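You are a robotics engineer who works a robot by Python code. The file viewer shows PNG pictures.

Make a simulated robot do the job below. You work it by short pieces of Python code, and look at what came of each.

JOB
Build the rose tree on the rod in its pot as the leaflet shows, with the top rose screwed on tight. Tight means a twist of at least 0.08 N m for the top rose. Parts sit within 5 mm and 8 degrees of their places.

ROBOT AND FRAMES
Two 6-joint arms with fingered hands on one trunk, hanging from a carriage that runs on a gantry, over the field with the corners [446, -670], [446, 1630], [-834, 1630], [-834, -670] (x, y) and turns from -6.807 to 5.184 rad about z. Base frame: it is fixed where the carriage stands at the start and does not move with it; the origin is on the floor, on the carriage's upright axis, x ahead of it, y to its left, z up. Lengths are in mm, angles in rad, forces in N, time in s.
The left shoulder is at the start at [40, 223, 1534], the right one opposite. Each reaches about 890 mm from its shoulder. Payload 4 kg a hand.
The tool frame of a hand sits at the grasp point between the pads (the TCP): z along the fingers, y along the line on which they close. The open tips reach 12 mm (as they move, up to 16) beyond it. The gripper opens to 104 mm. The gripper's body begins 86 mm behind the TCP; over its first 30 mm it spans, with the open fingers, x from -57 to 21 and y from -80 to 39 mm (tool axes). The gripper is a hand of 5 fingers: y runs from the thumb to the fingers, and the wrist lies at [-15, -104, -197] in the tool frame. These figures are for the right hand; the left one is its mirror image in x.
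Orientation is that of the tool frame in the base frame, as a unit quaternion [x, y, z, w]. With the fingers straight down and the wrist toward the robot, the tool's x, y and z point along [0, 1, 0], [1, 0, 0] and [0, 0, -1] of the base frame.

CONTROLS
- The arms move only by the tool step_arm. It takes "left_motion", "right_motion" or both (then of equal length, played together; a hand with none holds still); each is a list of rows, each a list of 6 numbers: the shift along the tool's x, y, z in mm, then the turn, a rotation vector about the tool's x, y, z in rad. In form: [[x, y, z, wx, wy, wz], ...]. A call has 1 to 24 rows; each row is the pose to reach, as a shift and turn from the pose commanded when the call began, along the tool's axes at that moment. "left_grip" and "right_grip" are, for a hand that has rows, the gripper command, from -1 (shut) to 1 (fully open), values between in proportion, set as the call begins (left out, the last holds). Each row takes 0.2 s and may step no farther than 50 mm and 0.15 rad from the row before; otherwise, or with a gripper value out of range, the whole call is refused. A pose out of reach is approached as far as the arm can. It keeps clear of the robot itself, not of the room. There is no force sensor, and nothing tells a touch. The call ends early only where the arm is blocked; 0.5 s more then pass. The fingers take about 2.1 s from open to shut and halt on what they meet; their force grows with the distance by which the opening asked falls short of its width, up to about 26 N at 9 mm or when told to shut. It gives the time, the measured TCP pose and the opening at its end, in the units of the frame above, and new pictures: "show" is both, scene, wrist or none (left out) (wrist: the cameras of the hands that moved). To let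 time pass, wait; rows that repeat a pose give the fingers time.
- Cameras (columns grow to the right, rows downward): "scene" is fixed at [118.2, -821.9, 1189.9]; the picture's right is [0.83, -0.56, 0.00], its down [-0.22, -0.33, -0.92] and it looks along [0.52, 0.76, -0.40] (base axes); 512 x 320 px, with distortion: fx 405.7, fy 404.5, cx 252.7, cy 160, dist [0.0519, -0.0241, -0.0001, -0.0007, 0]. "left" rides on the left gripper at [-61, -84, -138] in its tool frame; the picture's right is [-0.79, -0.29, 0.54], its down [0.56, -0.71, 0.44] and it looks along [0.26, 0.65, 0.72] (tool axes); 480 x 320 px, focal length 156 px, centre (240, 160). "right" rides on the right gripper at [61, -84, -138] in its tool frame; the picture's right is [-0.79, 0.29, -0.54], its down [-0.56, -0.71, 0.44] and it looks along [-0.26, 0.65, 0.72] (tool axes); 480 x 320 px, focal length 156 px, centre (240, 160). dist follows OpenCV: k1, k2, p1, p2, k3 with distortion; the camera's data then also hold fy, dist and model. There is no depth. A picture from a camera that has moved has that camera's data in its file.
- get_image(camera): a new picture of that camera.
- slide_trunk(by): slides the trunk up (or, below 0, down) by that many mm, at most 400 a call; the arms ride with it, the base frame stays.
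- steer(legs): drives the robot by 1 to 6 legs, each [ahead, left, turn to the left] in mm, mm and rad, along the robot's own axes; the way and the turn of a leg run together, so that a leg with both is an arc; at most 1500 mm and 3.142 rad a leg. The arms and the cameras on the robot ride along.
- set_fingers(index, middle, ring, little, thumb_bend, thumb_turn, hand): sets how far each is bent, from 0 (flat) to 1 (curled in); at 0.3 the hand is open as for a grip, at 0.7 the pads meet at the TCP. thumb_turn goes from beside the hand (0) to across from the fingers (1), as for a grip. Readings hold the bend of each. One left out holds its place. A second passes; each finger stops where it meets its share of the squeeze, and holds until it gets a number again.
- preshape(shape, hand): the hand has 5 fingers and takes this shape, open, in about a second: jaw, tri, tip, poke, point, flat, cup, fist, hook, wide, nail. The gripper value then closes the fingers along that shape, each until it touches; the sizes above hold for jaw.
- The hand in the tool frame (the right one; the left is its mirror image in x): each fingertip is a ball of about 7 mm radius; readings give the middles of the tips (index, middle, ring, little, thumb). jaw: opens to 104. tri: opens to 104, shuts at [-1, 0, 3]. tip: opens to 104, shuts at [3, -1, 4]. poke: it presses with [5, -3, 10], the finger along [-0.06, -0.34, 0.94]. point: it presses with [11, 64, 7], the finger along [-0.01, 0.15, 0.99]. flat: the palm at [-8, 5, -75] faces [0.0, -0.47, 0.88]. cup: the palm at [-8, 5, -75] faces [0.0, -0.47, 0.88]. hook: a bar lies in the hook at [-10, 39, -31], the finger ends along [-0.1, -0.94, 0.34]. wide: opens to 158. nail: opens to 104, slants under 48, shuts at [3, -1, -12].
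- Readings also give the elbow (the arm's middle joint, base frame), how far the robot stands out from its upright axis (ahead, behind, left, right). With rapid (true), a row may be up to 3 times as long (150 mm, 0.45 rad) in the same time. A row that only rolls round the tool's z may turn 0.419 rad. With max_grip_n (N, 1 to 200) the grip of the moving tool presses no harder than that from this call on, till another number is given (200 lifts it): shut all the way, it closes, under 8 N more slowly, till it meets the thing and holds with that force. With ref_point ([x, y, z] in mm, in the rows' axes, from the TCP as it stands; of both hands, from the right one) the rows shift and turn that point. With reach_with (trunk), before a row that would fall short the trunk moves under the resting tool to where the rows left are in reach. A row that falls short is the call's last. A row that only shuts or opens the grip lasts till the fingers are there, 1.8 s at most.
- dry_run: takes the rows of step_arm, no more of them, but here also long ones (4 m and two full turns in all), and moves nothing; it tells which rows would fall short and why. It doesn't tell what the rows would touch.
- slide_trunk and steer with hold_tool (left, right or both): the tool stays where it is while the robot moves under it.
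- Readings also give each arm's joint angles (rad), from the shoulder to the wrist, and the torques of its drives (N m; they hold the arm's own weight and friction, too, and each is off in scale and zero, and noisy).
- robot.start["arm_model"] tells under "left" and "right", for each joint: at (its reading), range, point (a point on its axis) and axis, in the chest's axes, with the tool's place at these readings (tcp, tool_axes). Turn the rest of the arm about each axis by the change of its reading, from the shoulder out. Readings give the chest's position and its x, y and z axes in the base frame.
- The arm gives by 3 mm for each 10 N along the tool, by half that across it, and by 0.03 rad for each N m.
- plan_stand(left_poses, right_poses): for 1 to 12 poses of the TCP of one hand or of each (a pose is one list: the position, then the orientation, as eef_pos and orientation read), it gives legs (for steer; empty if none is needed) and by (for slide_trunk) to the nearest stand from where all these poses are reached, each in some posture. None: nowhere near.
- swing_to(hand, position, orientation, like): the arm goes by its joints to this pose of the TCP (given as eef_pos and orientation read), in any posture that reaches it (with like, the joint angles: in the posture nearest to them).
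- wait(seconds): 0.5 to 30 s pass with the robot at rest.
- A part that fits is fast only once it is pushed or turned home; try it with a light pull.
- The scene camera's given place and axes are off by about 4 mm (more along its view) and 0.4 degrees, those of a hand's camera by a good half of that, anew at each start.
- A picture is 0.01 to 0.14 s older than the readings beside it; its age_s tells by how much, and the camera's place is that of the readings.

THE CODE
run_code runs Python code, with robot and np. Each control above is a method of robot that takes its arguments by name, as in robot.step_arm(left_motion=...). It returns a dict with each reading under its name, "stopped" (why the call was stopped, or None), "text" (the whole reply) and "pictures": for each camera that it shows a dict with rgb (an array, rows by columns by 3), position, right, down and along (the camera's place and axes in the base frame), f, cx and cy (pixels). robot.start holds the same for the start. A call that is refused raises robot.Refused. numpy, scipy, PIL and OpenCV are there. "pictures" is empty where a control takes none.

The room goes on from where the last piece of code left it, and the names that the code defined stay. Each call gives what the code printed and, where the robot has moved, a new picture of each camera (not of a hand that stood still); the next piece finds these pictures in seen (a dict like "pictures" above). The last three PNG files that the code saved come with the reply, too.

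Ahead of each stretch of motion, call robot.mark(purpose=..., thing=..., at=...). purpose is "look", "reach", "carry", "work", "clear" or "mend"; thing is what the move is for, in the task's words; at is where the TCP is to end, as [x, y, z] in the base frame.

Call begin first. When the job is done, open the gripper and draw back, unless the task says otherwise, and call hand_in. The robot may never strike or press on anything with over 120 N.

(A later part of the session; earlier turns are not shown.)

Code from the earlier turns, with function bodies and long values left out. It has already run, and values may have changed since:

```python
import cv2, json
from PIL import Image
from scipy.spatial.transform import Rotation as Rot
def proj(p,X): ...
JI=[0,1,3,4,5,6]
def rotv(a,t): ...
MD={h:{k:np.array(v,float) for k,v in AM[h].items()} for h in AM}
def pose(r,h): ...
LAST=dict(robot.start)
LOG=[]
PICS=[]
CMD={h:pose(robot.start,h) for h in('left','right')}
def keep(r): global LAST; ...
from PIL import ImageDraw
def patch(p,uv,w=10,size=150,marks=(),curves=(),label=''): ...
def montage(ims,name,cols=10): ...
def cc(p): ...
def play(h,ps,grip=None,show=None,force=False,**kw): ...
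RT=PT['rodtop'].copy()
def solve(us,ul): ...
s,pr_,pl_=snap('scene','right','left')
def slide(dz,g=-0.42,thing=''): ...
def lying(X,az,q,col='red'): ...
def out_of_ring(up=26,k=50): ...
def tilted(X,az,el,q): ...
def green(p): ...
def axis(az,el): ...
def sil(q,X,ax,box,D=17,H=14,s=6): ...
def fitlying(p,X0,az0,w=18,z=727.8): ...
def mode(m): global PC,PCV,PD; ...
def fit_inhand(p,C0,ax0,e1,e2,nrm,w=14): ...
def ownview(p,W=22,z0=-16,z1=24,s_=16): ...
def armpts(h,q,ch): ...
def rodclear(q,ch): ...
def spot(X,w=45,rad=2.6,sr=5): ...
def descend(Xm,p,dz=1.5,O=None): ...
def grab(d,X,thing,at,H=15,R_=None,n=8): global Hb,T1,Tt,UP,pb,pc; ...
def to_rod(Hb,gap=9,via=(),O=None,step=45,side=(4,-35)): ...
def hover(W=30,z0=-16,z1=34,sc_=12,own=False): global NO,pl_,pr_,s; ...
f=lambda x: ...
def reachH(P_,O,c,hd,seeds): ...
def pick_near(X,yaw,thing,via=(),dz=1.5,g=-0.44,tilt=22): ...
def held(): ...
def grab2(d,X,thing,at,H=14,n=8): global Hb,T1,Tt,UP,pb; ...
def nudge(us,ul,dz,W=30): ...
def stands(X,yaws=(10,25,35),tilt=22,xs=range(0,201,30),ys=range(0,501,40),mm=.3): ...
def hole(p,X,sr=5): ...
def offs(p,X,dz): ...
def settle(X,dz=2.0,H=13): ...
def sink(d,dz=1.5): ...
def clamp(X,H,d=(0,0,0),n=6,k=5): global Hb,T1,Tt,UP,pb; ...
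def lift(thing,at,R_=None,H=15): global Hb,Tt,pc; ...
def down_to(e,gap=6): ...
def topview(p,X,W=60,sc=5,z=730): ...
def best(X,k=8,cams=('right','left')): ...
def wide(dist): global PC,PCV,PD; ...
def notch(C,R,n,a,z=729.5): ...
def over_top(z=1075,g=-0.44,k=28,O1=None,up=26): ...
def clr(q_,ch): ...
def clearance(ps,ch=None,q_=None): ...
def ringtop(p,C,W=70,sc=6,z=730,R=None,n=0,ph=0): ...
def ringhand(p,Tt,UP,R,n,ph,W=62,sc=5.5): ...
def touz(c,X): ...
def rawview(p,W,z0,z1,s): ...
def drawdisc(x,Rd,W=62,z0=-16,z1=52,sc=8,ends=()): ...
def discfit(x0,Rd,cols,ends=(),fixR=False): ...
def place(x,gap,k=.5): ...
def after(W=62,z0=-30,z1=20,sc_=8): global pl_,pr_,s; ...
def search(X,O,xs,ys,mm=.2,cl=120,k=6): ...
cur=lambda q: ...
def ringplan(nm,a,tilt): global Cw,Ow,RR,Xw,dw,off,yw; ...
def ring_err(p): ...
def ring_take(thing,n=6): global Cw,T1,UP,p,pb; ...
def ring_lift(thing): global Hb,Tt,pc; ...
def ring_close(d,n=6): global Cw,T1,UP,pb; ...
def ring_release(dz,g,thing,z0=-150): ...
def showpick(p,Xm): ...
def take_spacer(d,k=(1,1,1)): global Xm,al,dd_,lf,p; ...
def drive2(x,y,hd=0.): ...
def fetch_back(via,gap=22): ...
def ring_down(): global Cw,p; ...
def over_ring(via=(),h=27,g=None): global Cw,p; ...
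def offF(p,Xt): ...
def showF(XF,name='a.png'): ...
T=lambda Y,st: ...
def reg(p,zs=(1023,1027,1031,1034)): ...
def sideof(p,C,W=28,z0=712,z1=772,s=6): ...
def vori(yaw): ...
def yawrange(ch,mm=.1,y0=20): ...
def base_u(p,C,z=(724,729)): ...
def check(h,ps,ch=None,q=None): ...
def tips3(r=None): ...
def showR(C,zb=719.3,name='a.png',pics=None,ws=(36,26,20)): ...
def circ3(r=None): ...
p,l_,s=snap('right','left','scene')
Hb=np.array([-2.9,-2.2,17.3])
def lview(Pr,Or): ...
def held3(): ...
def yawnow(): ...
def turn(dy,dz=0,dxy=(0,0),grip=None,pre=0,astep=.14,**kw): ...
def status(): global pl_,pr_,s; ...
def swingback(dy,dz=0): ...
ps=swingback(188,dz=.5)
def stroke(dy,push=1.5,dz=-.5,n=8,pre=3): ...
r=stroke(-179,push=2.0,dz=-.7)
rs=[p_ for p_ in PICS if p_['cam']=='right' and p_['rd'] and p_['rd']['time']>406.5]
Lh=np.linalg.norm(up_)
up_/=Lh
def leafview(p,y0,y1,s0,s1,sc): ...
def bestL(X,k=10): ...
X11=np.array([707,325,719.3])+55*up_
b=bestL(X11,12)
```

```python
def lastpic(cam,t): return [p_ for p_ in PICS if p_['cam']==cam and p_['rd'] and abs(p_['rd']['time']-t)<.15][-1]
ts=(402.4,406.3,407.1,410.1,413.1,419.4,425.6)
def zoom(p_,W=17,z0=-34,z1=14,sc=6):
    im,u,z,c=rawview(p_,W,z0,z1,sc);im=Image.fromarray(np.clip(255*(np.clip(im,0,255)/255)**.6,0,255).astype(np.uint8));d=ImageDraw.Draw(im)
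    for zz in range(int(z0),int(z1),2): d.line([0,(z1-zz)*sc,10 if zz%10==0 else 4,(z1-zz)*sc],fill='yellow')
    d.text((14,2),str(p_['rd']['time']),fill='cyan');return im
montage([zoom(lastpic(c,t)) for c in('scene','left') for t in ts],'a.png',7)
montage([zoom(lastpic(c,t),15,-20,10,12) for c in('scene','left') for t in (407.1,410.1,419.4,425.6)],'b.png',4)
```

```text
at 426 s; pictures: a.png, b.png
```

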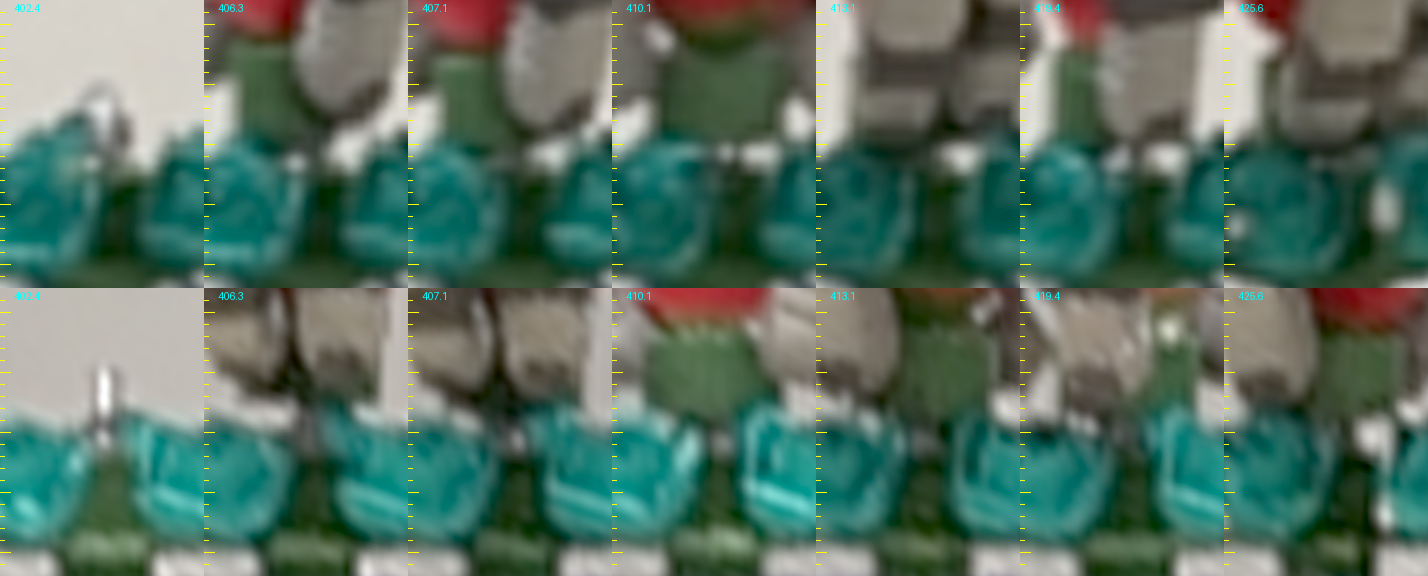

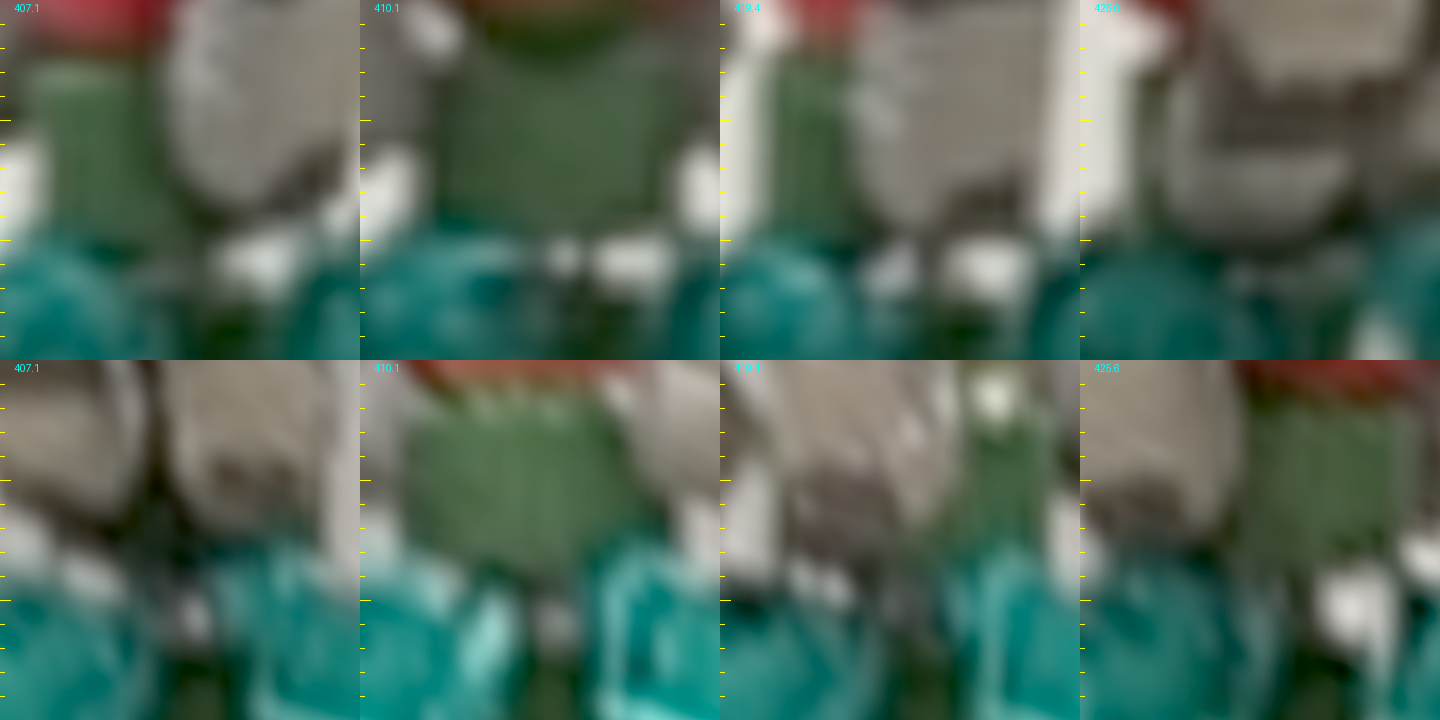

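```python
def links(q):
    m=MD['right'];Rm=np.eye(3);t=np.zeros(3);pts=[];ax=[];Rs=[]
    for k,i in enumerate(JI):
        pts.append(Rm@m['point'][i]+t);ax.append(Rm@m['axis'][i])
        r=rotv(m['axis'][i],q[k]-m['at'][i]);p=m['point'][i];t=Rm@(p-r@p)+t;Rm=Rm@r;Rs.append(Rm)
    return np.array(pts)/1e3,np.array(ax),Rs,(Rm@m['tcp']+t)/1e3
def feats(q,j):
    pts,ax,Rs,P=links(q);w=np.cross([0,0,1],ax[j]);f=[1.]
    for k in range(j,6): f+=list(w@Rs[k])
    return np.array(f)
Q=np.array([np.array(r['right_joint angles'])[JI] for r in LOG]);TQ=np.array([np.array(r['right_joint torques'])[JI] for r in LOG]);TT=np.array([r['time'] for r in LOG])
def signs(Q):
    S_=np.zeros_like(Q)
    for i in range(1,len(Q)): d=Q[i]-Q[i-1];S_[i]=np.where(np.abs(d)>.006,np.sign(d),S_[i-1])
    return S_
SG=signs(Q);free=(TT<406.5)|(np.abs(TT-419.4)<.2)
CO=[];SD=[]
for j in range(6):
    A=np.array([np.r_[feats(Q[i],j),SG[i,j]] for i in range(len(Q))]);w=free.astype(float)
    for it in range(8):
        Aw=A*w[:,None];c=np.linalg.solve(Aw.T@Aw+1e-3*np.eye(A.shape[1]),Aw.T@(TQ[:,j]*w));res=TQ[:,j]-A@c;sd=1.48*np.median(np.abs(res[free]));w=free/np.sqrt(1+(res/(2*sd))**4)
    CO.append(c);SD.append(sd);print(j,'sd',sd.round(3),'friction',c[-1].round(3),'offset',c[0].round(2))
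def wrench(r,sg=None,tq=None):
    "force and twist (about z, at the TCP) that the room puts on the hand; chest axes"
    q=np.array(r['right_joint angles'])[JI];tq=np.array(r['right_joint torques'])[JI] if tq is None else tq;pts,ax,Rs,P=links(q)
    res=np.array([tq[j]-np.r_[feats(q,j),0 if sg is None else sg[j]]@CO[j] for j in range(6)])
    J=np.c_[np.cross(ax,P-pts),ax];Wt=1/np.array(SD);A=np.vstack([-J*Wt[:,None],np.diag([1/20,1/20,1/20,1/.06,1/.06,1/1.])])
    x=np.linalg.lstsq(A,np.r_[res*Wt,np.zeros(6)],rcond=None)[0];sd=np.sqrt(np.diag(np.linalg.inv(A.T@A)));return x,sd,res
for i in range(len(LOG)-8,len(LOG)):
    x,sd,res=wrench(LOG[i],SG[i]);print(TT[i],'F',x[:3].round(1),'twist %.3f'%x[5],'sd',sd[[0,1,2,5]].round(2),'res',res.round(2))
```

```text
0 sd 0.47 friction -0.012 offset 4.14
1 sd 0.461 friction 0.058 offset -0.02
2 sd 0.262 friction -0.045 offset -0.84
3 sd 0.083 friction -0.006 offset 0.12
4 sd 0.073 friction 0.009 offset -0.15
5 sd 0.034 friction -0.002 offset -0.05
404.8 F [ 0.2 -0.   0.4] twist 0.019 sd [0.41 0.4  0.69 0.05] res [-0.21  0.19 -0.22  0.01 -0.01  0.02]
405.6 F [-0.3 -0.2  0.3] twist 0.008 sd [0.41 0.4  0.69 0.05] res [-0.3  -0.39  0.24  0.    0.09 -0.  ]
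406.3 F [-0.1 -0.2  0.5] twist 0.010 sd [0.41 0.4  0.69 0.05] res [-0.13 -0.27 -0.11  0.01  0.03  0.01]
407.1 F [ 1.5 -0.4  2.7] twist 0.077 sd [0.41 0.4  0.69 0.05] res [-2.06 -0.7  -0.85 -0.12 -0.21  0.09]
410.1 F [-1.1  0.9  0.4] twist -0.009 sd [0.7  0.48 0.79 0.05] res [ 1.18  0.09 -0.22 -0.16  0.1  -0.03]
413.1 F [0.5 2.4 2.9] twist 0.066 sd [0.41 0.62 0.59 0.05] res [-1.14  1.32 -1.08  0.07 -0.09  0.06]
419.4 F [ 0.3 -0.1 -0.3] twist 0.055 sd [0.43 0.41 0.73 0.05] res [ 0.19 -0.53  0.09 -0.03 -0.05  0.07]
425.6 F [-0.8  1.4  3. ] twist 0.091 sd [0.42 0.64 0.61 0.05] res [-0.57  0.7  -0.81  0.27  0.12  0.09]
at 426 s; pictures: none, as the robot has not moved
```

```python
rs=[robot.get_image(camera='scene') for _ in range(6)]
print([k for k in rs[0].keys()]);print([(r_.get('time'),r_.get('right_joint torques')) for r_ in rs])
```

```text
['stopped', 'text', 'taken', 'pictures']
[(None, None), (None, None), (None, None), (None, None), (None, None), (None, None)]
at 426 s; pictures: none, as the robot has not moved
```

```python
def wr(r=None):
    x,sd,res=wrench(r or LAST);print('F',x[:3].round(1),'twist %.3f'%x[5],'res',res.round(2));return x
p0,O=CMD['right'];r=play('right',[(p0+[0,0,z],O) for z in(2.5,5)]);wr();status()
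```

```text
right t 426.3 at [ 485.  -153.7 1044.7] err [-0.64  1.17 -3.7 ] [1. 8. 5.] w 12.3
F [ 0.5 -0.5 -5.3] twist 0.046 res [ 2.74  0.22  1.07 -0.79 -0.2   0.05]
yaw -101 own [-0.36  1.08 -9.16] reading [ -1.     2.   -11.09] tq [15.71, 1.1, 0.1, 7.8, -2.19, -0.35, 0.06] circle (array([-3.66, -1.74]), np.float64(14.989909055936739))
centre px 300 px/mm 10 tip row 360
at 426 s; pictures: scene, a.png
```

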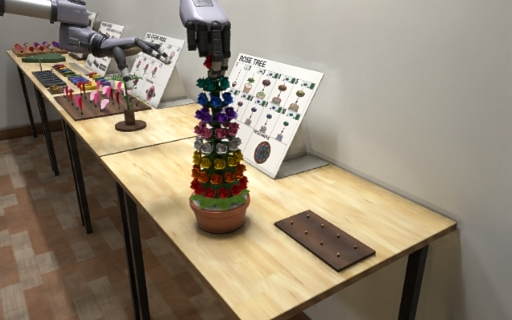

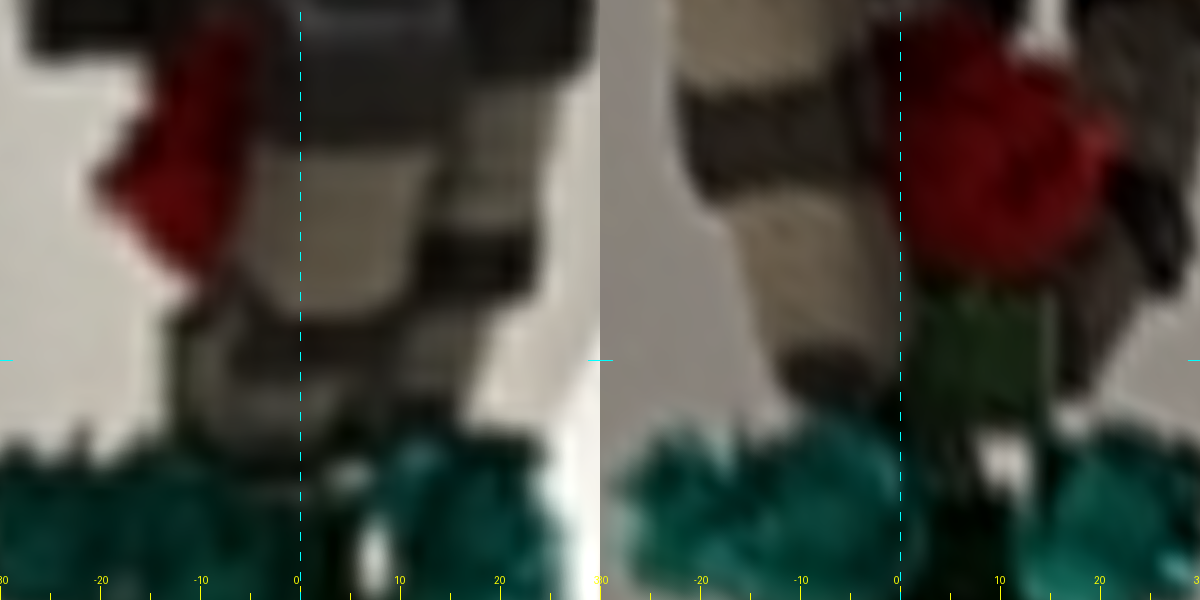

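```python
p0,O=CMD['right'];r=play('right',[(p0-[0,0,z],O) for z in(1.7,3.2)]);wr();status()
ss=[lastpic('scene',t) for t in(402.4,413.1,419.4,425.6)]+[s]
montage([patch(x_,(219,195),45,470,label=str(x_['rd']['time'])) for x_ in ss],'b.png',3)
```

```text
right t 427.1 at [ 486.3 -153.8 1045.7] err [0.66 1.07 0.5 ] [-2.  4.  5.] w 12.5
F [ 0.7  0.3 -1.6] twist 0.062 res [ 0.93  0.24 -0.09 -0.35 -0.23  0.04]
yaw -101 own [  1.71   1.07 -10.3 ] reading [  0.37   1.86 -10.1 ] tq [13.99, 1.12, 0.06, 6.64, -1.75, -0.38, 0.05] circle (array([-3.53, -1.78]), np.float64(14.923039306024819))
centre px 300 px/mm 10 tip row 360
at 427 s; pictures: scene, a.png, b.png
```

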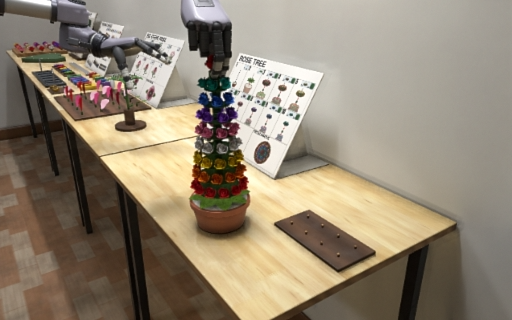

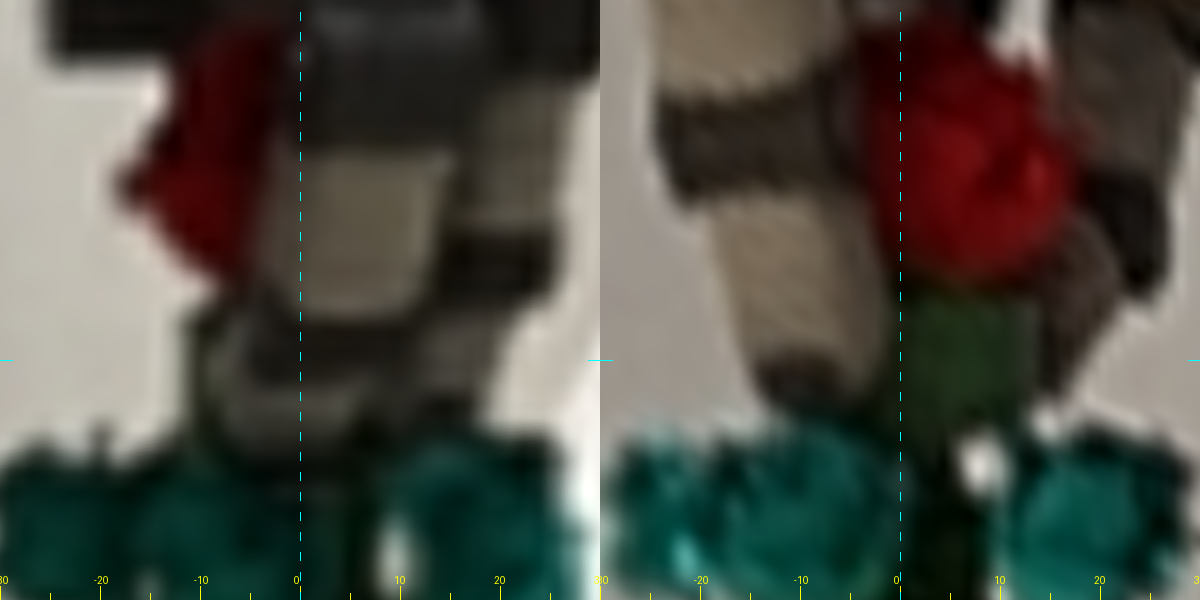

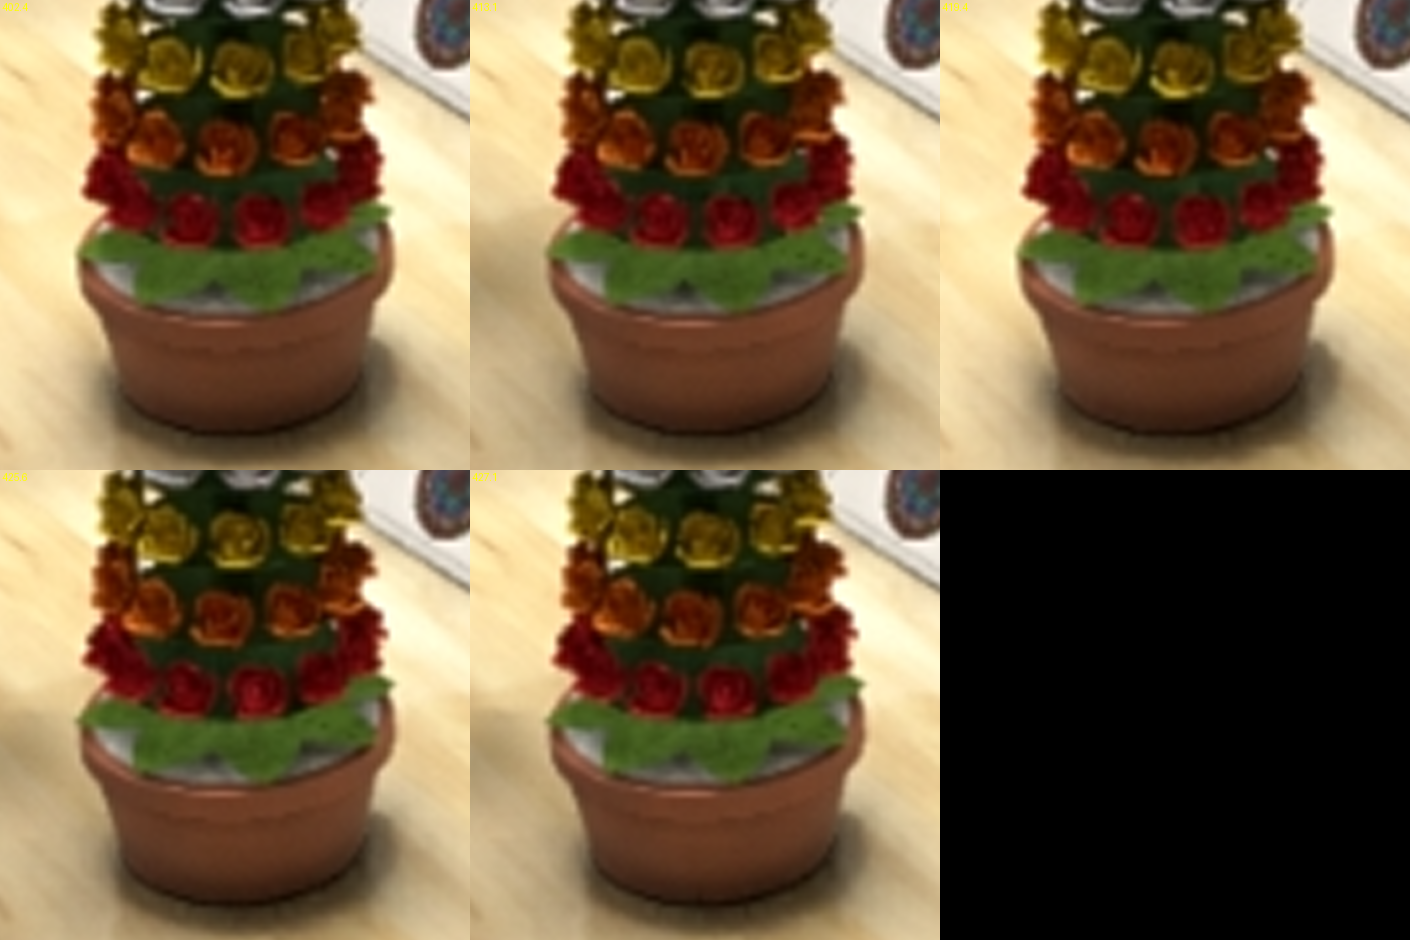

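```python
robot.mark(purpose='work',thing='top rose',at=(RT+[0,0,23]).tolist())
def swingback(dy,dz=0,dxy=(0,0),n=22):
    p0,O=CMD['right'];c=p0+O@Hb;ps=[(p0,O)]*2
    for k in range(1,n+1):
        O1=Rot.from_euler('z',dy*k/n,degrees=True).as_matrix()@O;ps.append((c+np.r_[dxy,0]*k/n+[0,0,dz*min(1,k/5)]-O1@Hb,O1))
    return ps
ps=swingback(188,dz=16.5,dxy=(1.0,0));print(check('right',ps)[:2])
r=play('right',ps,grip=-0.15,max_grip_n=20);print(r['right_fingertips']);wr();status()
```

```text
(0.27, 0.16)
right t 433.6 at [ 481.7 -150.5 1063.3] err [ 0.27 -0.69  1.6 ] [4. 2. 4.] w 45.3
[[8.1, 29.0, 4.6], [-10.2, 28.6, 4.0], [-25.6, -8.2, -56.2], [-42.2, -9.9, -62.0], [0.7, -30.0, 2.9]]
F [ 0.1 -0.2  0.3] twist 0.034 res [ 0.08 -0.62 -0.12 -0.04 -0.02  0.04]
yaw 87 own [ 0.65 -0.28  5.32] reading [1.04 0.22 7.47] tq [14.19, 7.23, 0.11, 6.04, -0.03, -0.1, 0.05] circle (array([-0.42,  0.1 ]), np.float64(30.125821886856553))
centre px 300 px/mm 10 tip row 360
at 434 s; pictures: scene, right, a.png
```

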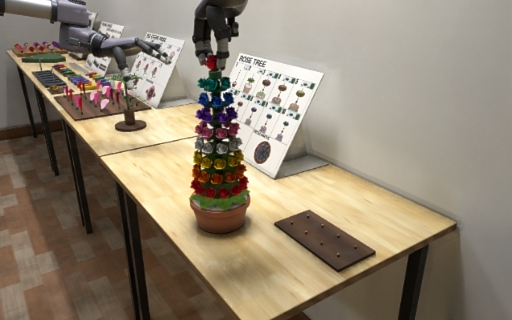

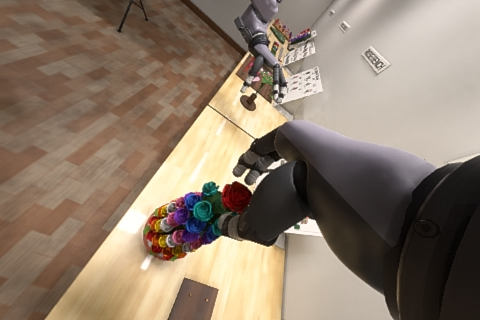

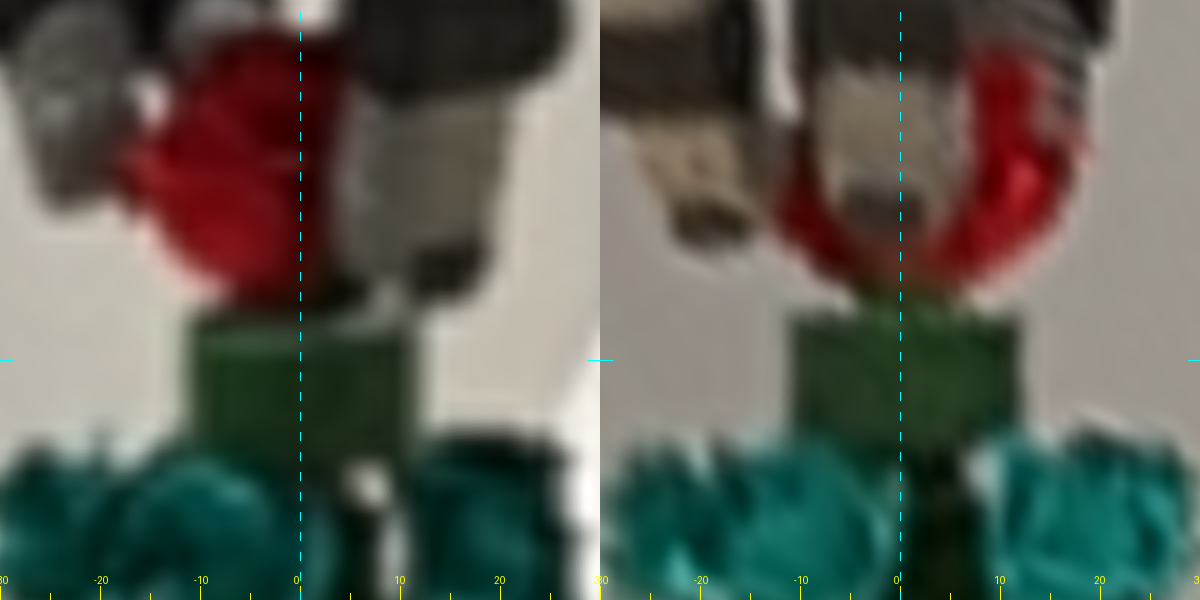

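```python
status()
Image.fromarray(s['rgb']).resize((1024,640),Image.BICUBIC).save('b.png')
Image.fromarray(pr_['rgb']).resize((960,640),Image.BICUBIC).save('c.png')
wr()
```

```text
yaw 87 own [ 0.65 -0.28  5.32] reading [1.04 0.22 7.47] tq [14.19, 7.23, 0.11, 6.04, -0.03, -0.1, 0.05] circle (array([-0.42,  0.1 ]), np.float64(30.125821886856553))
centre px 300 px/mm 10 tip row 360
F [ 0.1 -0.2  0.3] twist 0.034 res [ 0.08 -0.62 -0.12 -0.04 -0.02  0.04]
at 434 s; pictures: a.png, b.png, c.png
```

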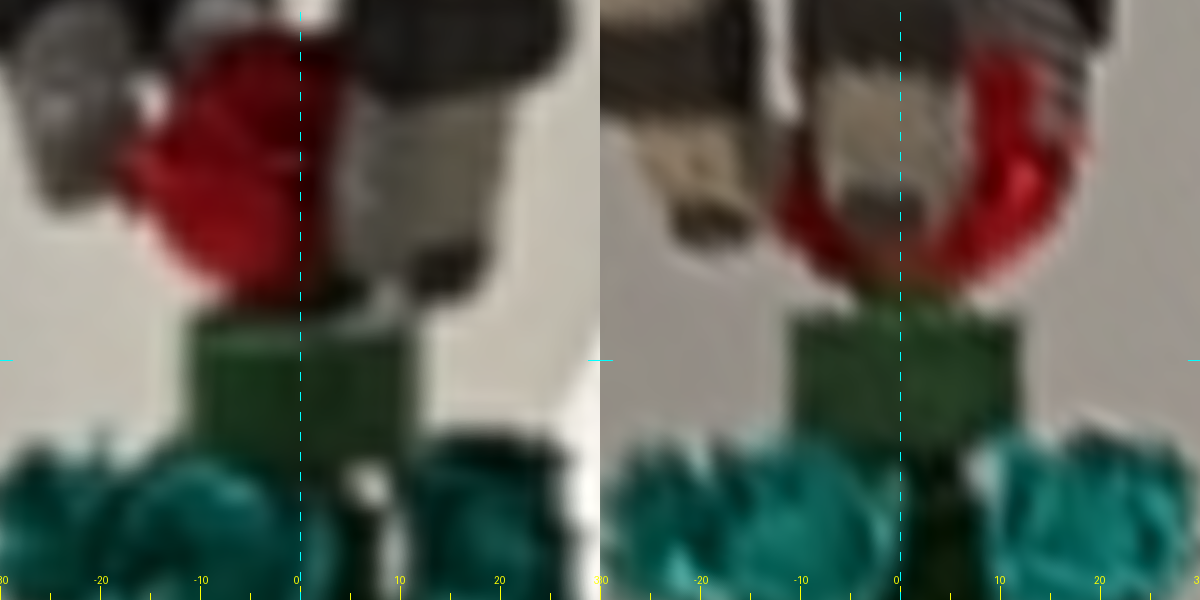

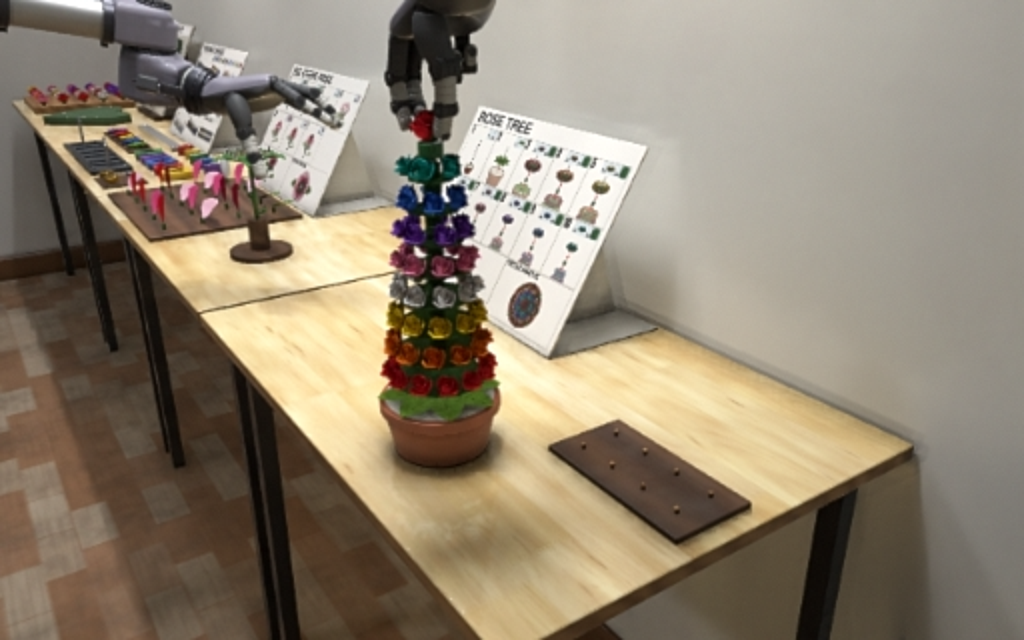

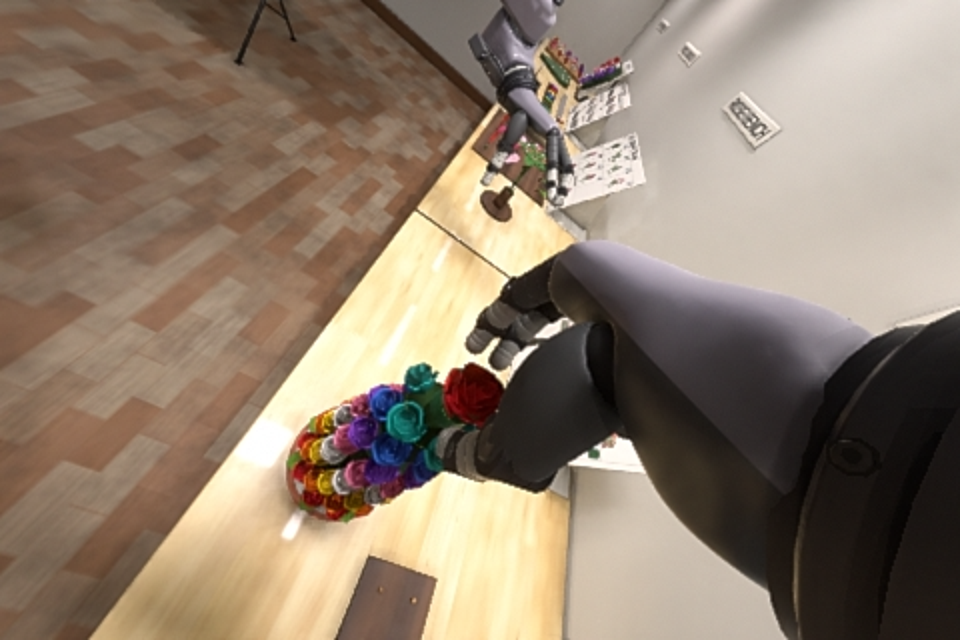

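```python
S0,R0,L0=s,pr_,pl_
p0,O=CMD['right'];c=p0+O@Hb
robot.mark(purpose='work',thing='top rose',at=[float(v) for v in p0+[0,0,-1]])
ps=[(p0,O)]*4;m=12;dy=-95
for k in range(1,m+1):
    O1=Rot.from_euler('z',dy*k/m,degrees=True).as_matrix()@O;ps.append((c+np.r_[0,0,-.3*k/m-1.0*min(1,k/2)]-O1@Hb,O1))
r=play('right',ps,grip=-1,max_grip_n=8)
print(r['stopped'],r['right_gripper_width'],r['right_fingertips']);wr();status()
montage([patch(R0,(236,196),30,300),patch(pr_,(236,196),30,300),patch(S0,(219,195),45,300),patch(s,(219,195),45,300)],'b.png',4)
```

```text
right t 437.8 at [ 485.9 -148.3 1061.7] err [-0.89  1.29  1.3 ] [2. 7. 7.] w 27.4
None 27.4 [[6.8, 18.7, 3.8], [-9.4, 19.2, 3.8], [-26.7, -3.6, -65.7], [-43.9, -8.3, -70.9], [-0.4, -25.1, 2.9]]
F [-0.9 -1.1  0.4] twist -0.029 res [ 0.7  -0.49  0.01  0.3   0.13  0.03]
yaw -8 own [0.03 1.24 6.57] reading [-0.2   2.13  5.9 ] tq [9.37, 4.24, 0.13, 7.16, -0.62, 0.76, 0.04] circle (array([-1.96, -2.35]), np.float64(22.80105967055259))
centre px 300 px/mm 10 tip row 360
at 438 s; pictures: scene, right, a.png, b.png
```

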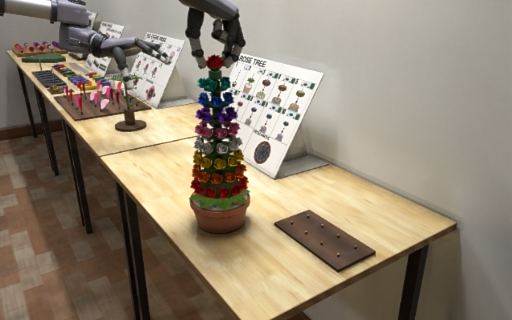

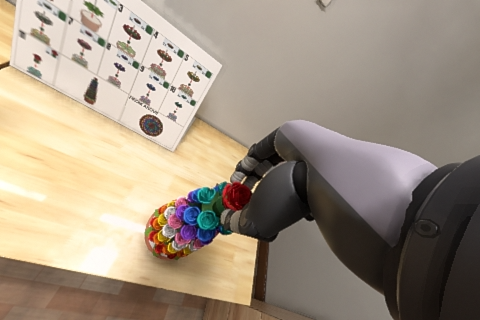

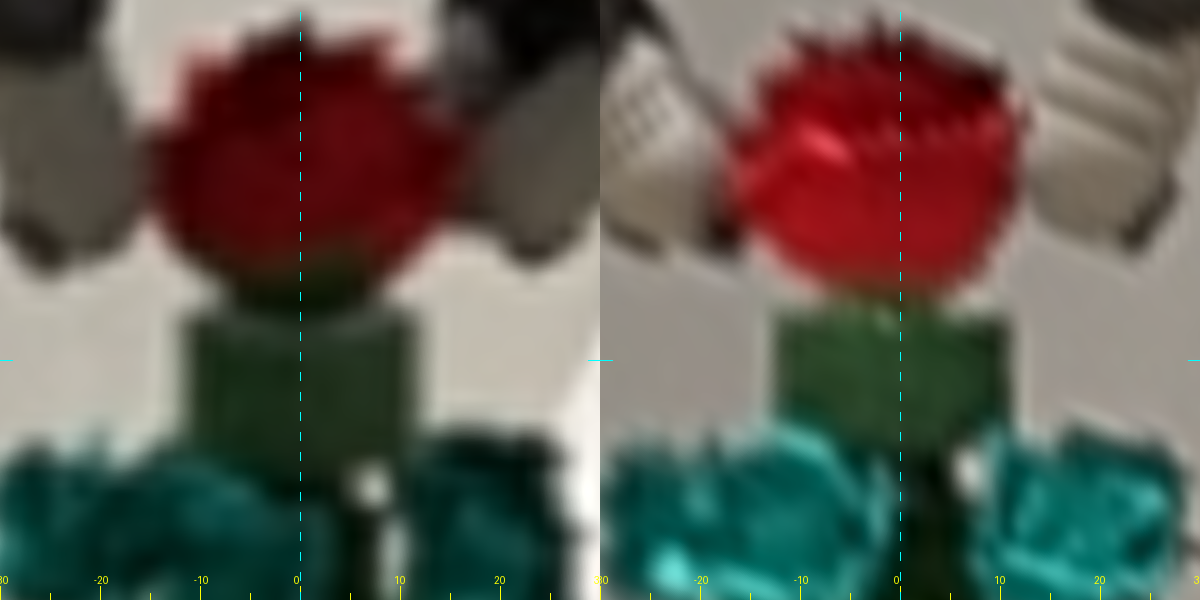

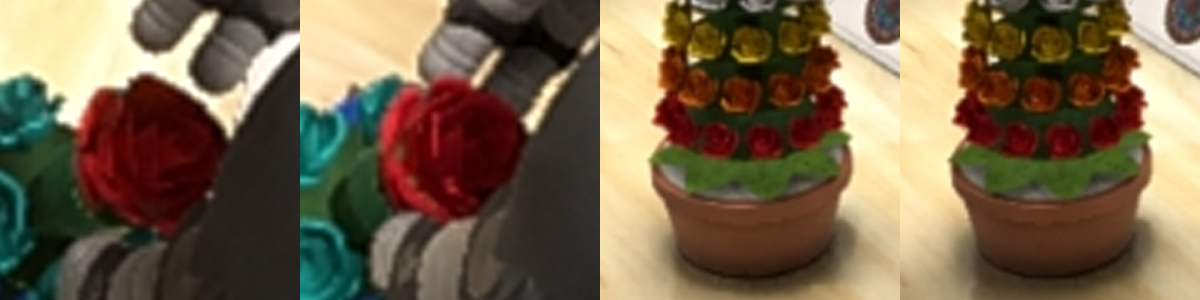

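```python
S1,R1,L1=s,pr_,pl_
robot.mark(purpose='work',thing='top rose',at=[float(v) for v in CMD['right'][0]+[0,0,-1]])
r=turn(-100,dz=-1.0,dxy=(-.4,-.5))
print(r['stopped'],r['right_gripper_width'],r['right_fingertips']);wr();status()
montage([patch(R1,(236,196),30,300),patch(pr_,(236,196),30,300),patch(S0,(219,195),45,300),patch(s,(219,195),45,300)],'b.png',4)
```

```text
right t 440.8 at [ 486.7 -154.8 1060.1] err [0.81 0.84 0.7 ] [1. 8. 2.] w 25.2
None 25.2 [[6.8, 18.7, 3.8], [-9.8, 19.3, 3.7], [-26.7, -3.6, -65.7], [-42.7, -6.4, -69.6], [0.0, -23.6, 3.1]]
F [ 1.   1.7 -2. ] twist 0.045 res [ 1.17  1.44  0.01 -0.58 -0.28  0.05]
yaw -108 own [1.58 0.06 3.31] reading [1.06 1.19 4.31] tq [14.81, 2.37, 0.12, 6.66, -1.97, -0.49, 0.06] circle (array([-2.24, -1.54]), np.float64(22.170774887349513))
centre px 300 px/mm 10 tip row 360
at 441 s; pictures: scene, right, a.png, b.png
```

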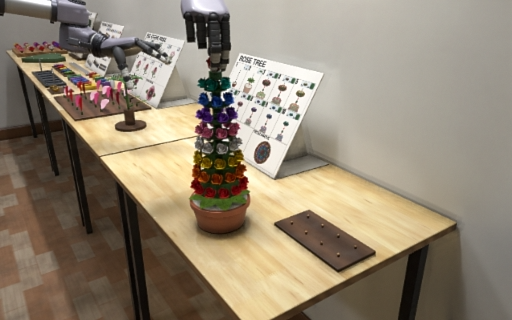

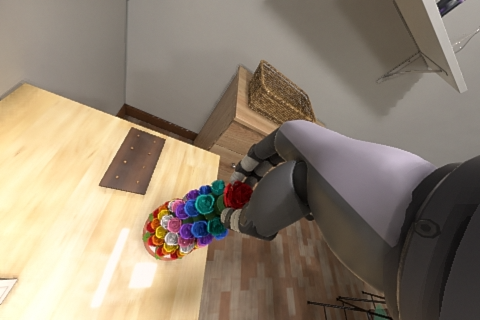

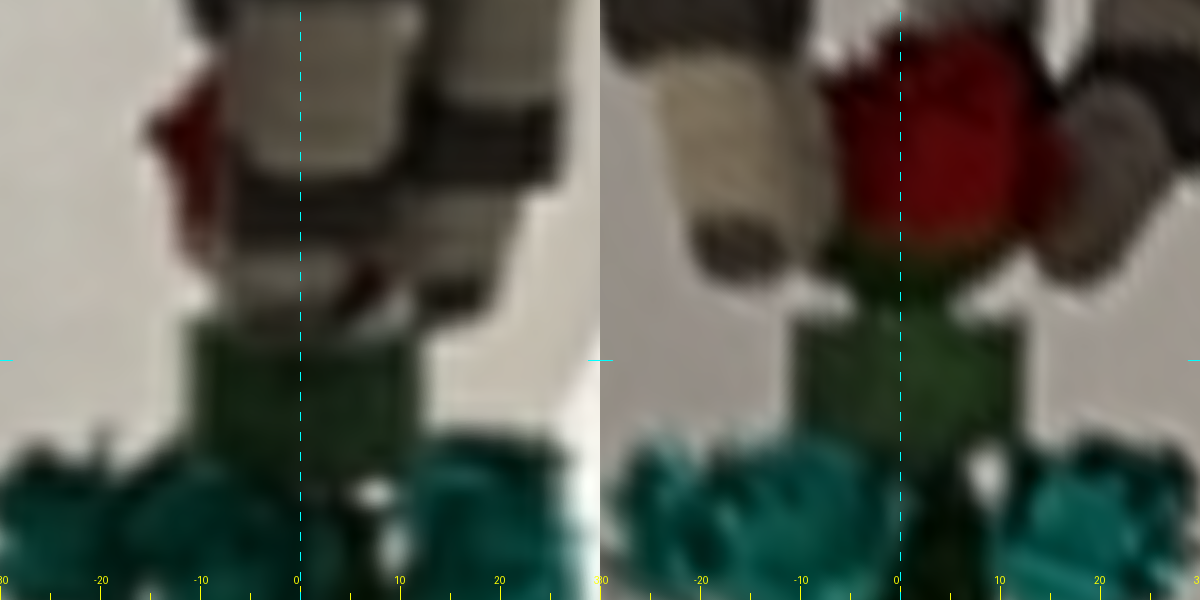

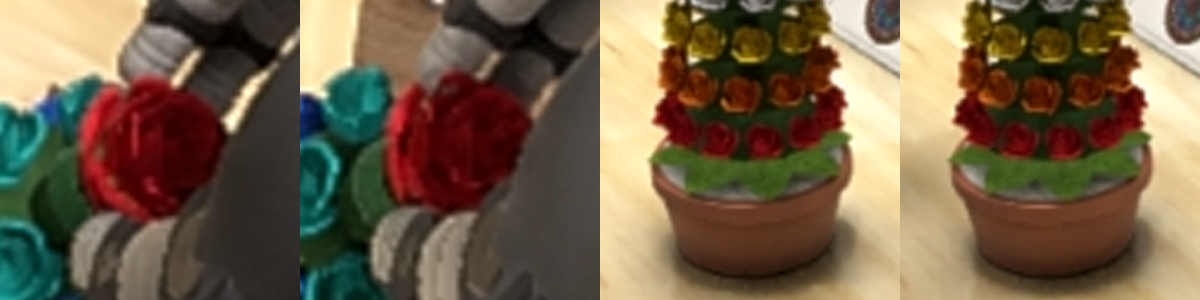

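```python
S2,R2,L2=s,pr_,pl_
Ls=[p for p in PICS if p['cam']=='left' and p['rd'] and p['rd']['time']>385]
print([(p['rd']['time'],np.round(p['position'],0).tolist()) for p in Ls])
ims=[]
seen_t=set()
for p in Ls:
    t=p['rd']['time']
    if t in seen_t: continue
    seen_t.add(t);ims.append(zoom(p,17,-22,14,8))
montage(ims[-14:],'a.png',7)
Ss=[p for p in PICS if p['cam']=='scene' and p['rd'] and p['rd']['time']>385]
ims=[];seen_t=set()
for p in Ss:
    t=p['rd']['time']
    if t in seen_t: continue
    seen_t.add(t);ims.append(zoom(p,17,-22,14,8))
montage(ims[-14:],'b.png',7)
```

```text
[(385.3, [310.0, 138.0, 1052.0]), (391.7, [433.0, 35.0, 1052.0]), (392.8, [433.0, 35.0, 1052.0]), (394.3, [433.0, 35.0, 1052.0]), (395.4, [433.0, 35.0, 1052.0]), (402.4, [354.0, 305.0, 1053.0]), (404.8, [353.0, 305.0, 1053.0]), (405.6, [353.0, 305.0, 1053.0]), (406.3, [353.0, 305.0, 1053.0]), (407.1, [354.0, 305.0, 1053.0]), (410.1, [353.0, 305.0, 1053.0]), (413.1, [354.0, 305.0, 1053.0]), (419.4, [353.0, 305.0, 1053.0]), (425.6, [354.0, 305.0, 1053.0]), (426.3, [353.0, 305.0, 1052.0]), (427.1, [353.0, 305.0, 1053.0]), (433.6, [354.0, 305.0, 1053.0]), (433.6, [354.0, 305.0, 1053.0]), (437.8, [354.0, 305.0, 1053.0]), (440.8, [354.0, 305.0, 1053.0])]
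at 441 s; pictures: a.png, b.png
```

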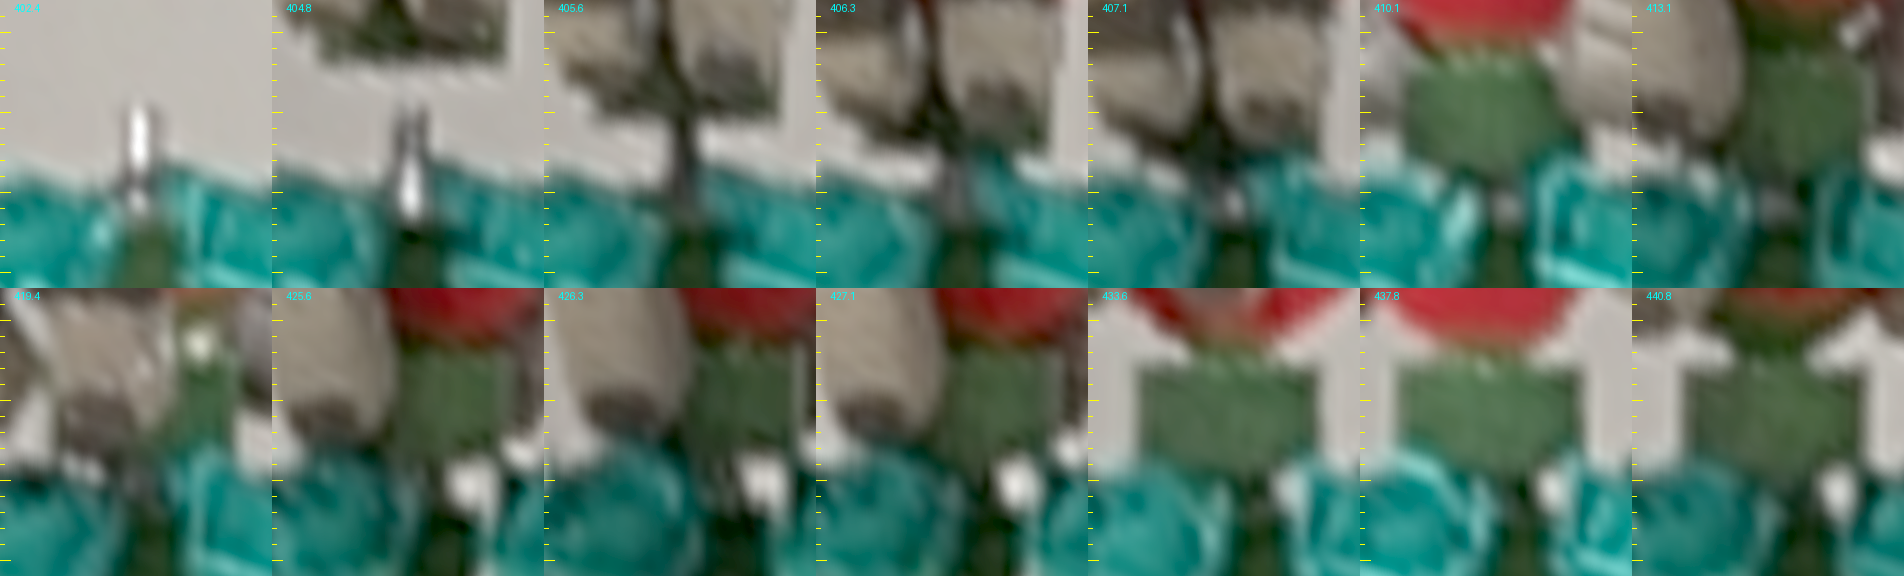

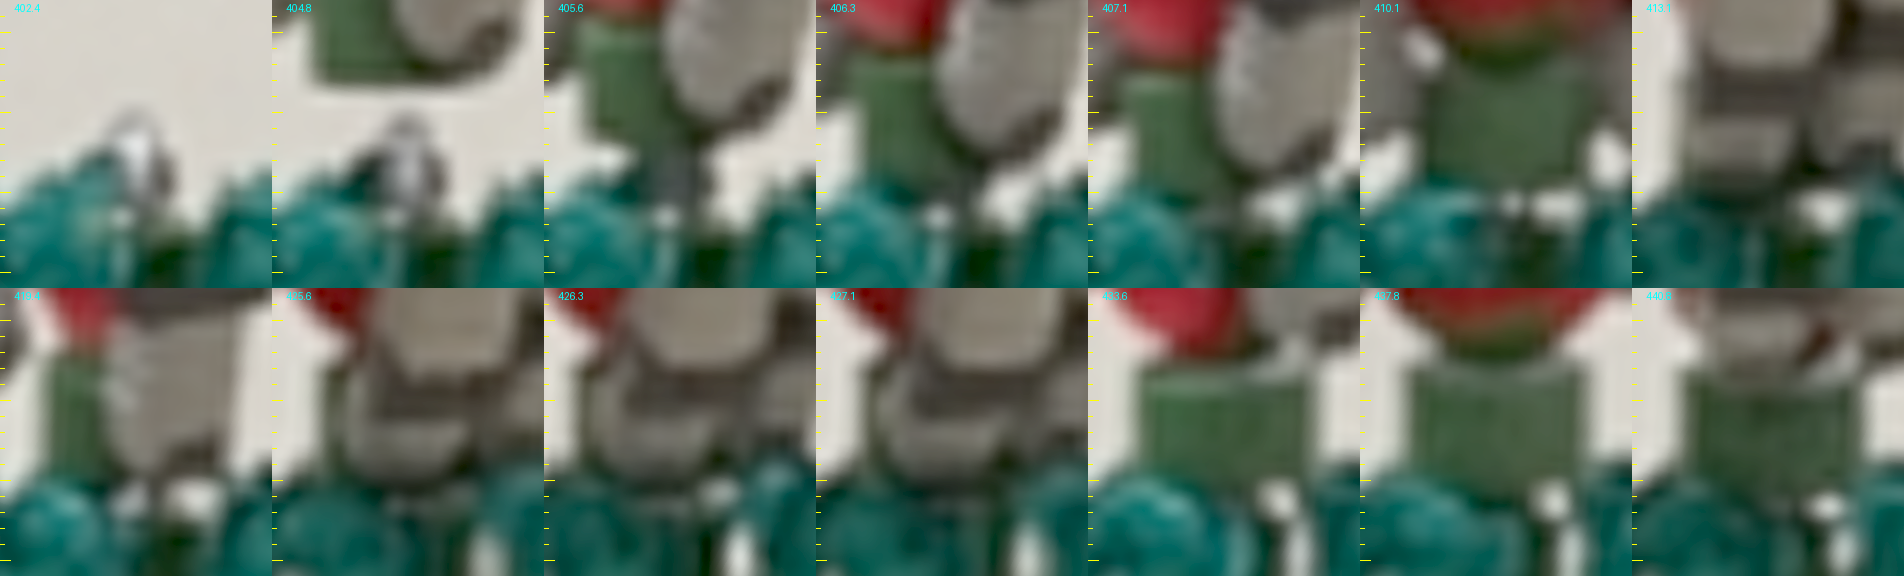

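```python
def petal(p,label=''):
    im=np.array(patch(p,(237,195),20,400)).astype(float);r=im[...,0];r=np.clip((r-30)/(190-30),0,1)**.7*255
    m=(im[...,0]>1.6*im[...,1]);o=np.where(m[...,None],np.repeat(r[...,None],3,2),im*.5)
    o=Image.fromarray(o.astype(np.uint8));ImageDraw.Draw(o).text((2,2),label,fill='yellow');return o
montage([petal(R0,'87'),petal(R1,'-8'),petal(R2,'-108')],'a.png',3)
```

```text
at 441 s; pictures: a.png
```

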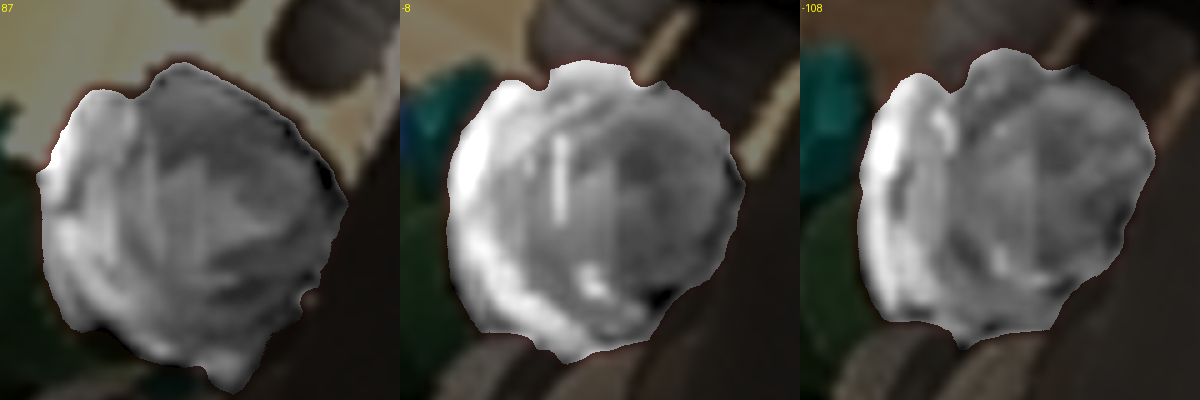

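```python
def roll(dy,sh=(0,0,0),pre=1,grip=None,n=None,**kw):
    p0,O=CMD['right'];c=p0+O@Hb;n=n or 24-pre;sh=np.array(sh,float);st=(O.T@sh).tolist();sg=np.sign(O[2,2])
    rows=[st+[0,0,0]]*pre;ps=[(p0+sh,O)]*pre
    for k in range(1,n+1):
        a=np.radians(dy)*k/n*sg;O1=O@Rot.from_rotvec([0,0,a]).as_matrix();rows.append(st+[0,0,float(a)]);ps.append((c+sh-O1@Hb,O1))
    m=check('right',ps);print('margin',m[:2]);assert m[0]>0
    if grip is not None: kw['right_grip']=grip
    r=keep(robot.step_arm(right_motion=rows,ref_point=Hb.tolist(),**kw));CMD['right']=ps[-1]
    Pm,Om=pose(r,'right');e=Pm-ps[-1][0];ea=Rot.from_matrix(Om@ps[-1][1].T).as_rotvec()
    print('t',r['time'],'yaw %.0f'%yawnow(),'err',e,(ea*1000).round(),'w',r['right_gripper_width'],'circle',circ3(r))
    if r['stopped'] or 'out of reach' in r['text'] or np.linalg.norm(e)>6: print(r['text']);raise RuntimeError('short')
    return r
p0,O=CMD['right'];print(p0+O@Hb-RT,O.round(4))
for y in (100,105,110,115,-115,-120,-125,-130):
    c=p0+O@Hb;ps=[]
    for yy in np.linspace(yawnow(),y,25):
        O1=Rot.from_euler('z',yy-yawnow(),degrees=True).as_matrix()@O;ps.append((c-O1@Hb,O1))
    print(y,check('right',ps))
```

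```text
[0.39 0.33 3.59] [[ 0.95 -0.31  0.  ]
 [-0.31 -0.95  0.  ]
 [ 0.    0.   -1.  ]]
100 (0.14, 0.17, array([ 0.48,  0.4 ,  1.2 ,  1.  , -1.87, -1.75]))
105 (0.1, 0.17, array([ 0.51,  0.38,  1.15,  0.96, -1.91, -1.84]))
110 (0.05, 0.17, array([ 0.55,  0.36,  1.1 ,  0.91, -1.95, -1.93]))
115 (0.02, 0.18, array([ 0.58,  0.34,  1.05,  0.86, -1.99, -2.03]))
-115 (0.16, 0.01, array([ 0.42, -0.02,  1.16, -0.61, -1.84,  1.93]))
-120 (0.13, 0.01, array([ 0.45, -0.01,  1.12, -0.59, -1.88,  2.01]))
-125 (0.09, 0.01, array([ 0.48, -0.01,  1.08, -0.55, -1.92,  2.09]))
-130 (0.06, 0.02, array([ 0.51,  0.  ,  1.04, -0.52, -1.95,  2.17]))
at 441 s; pictures: none, as the robot has not moved
```

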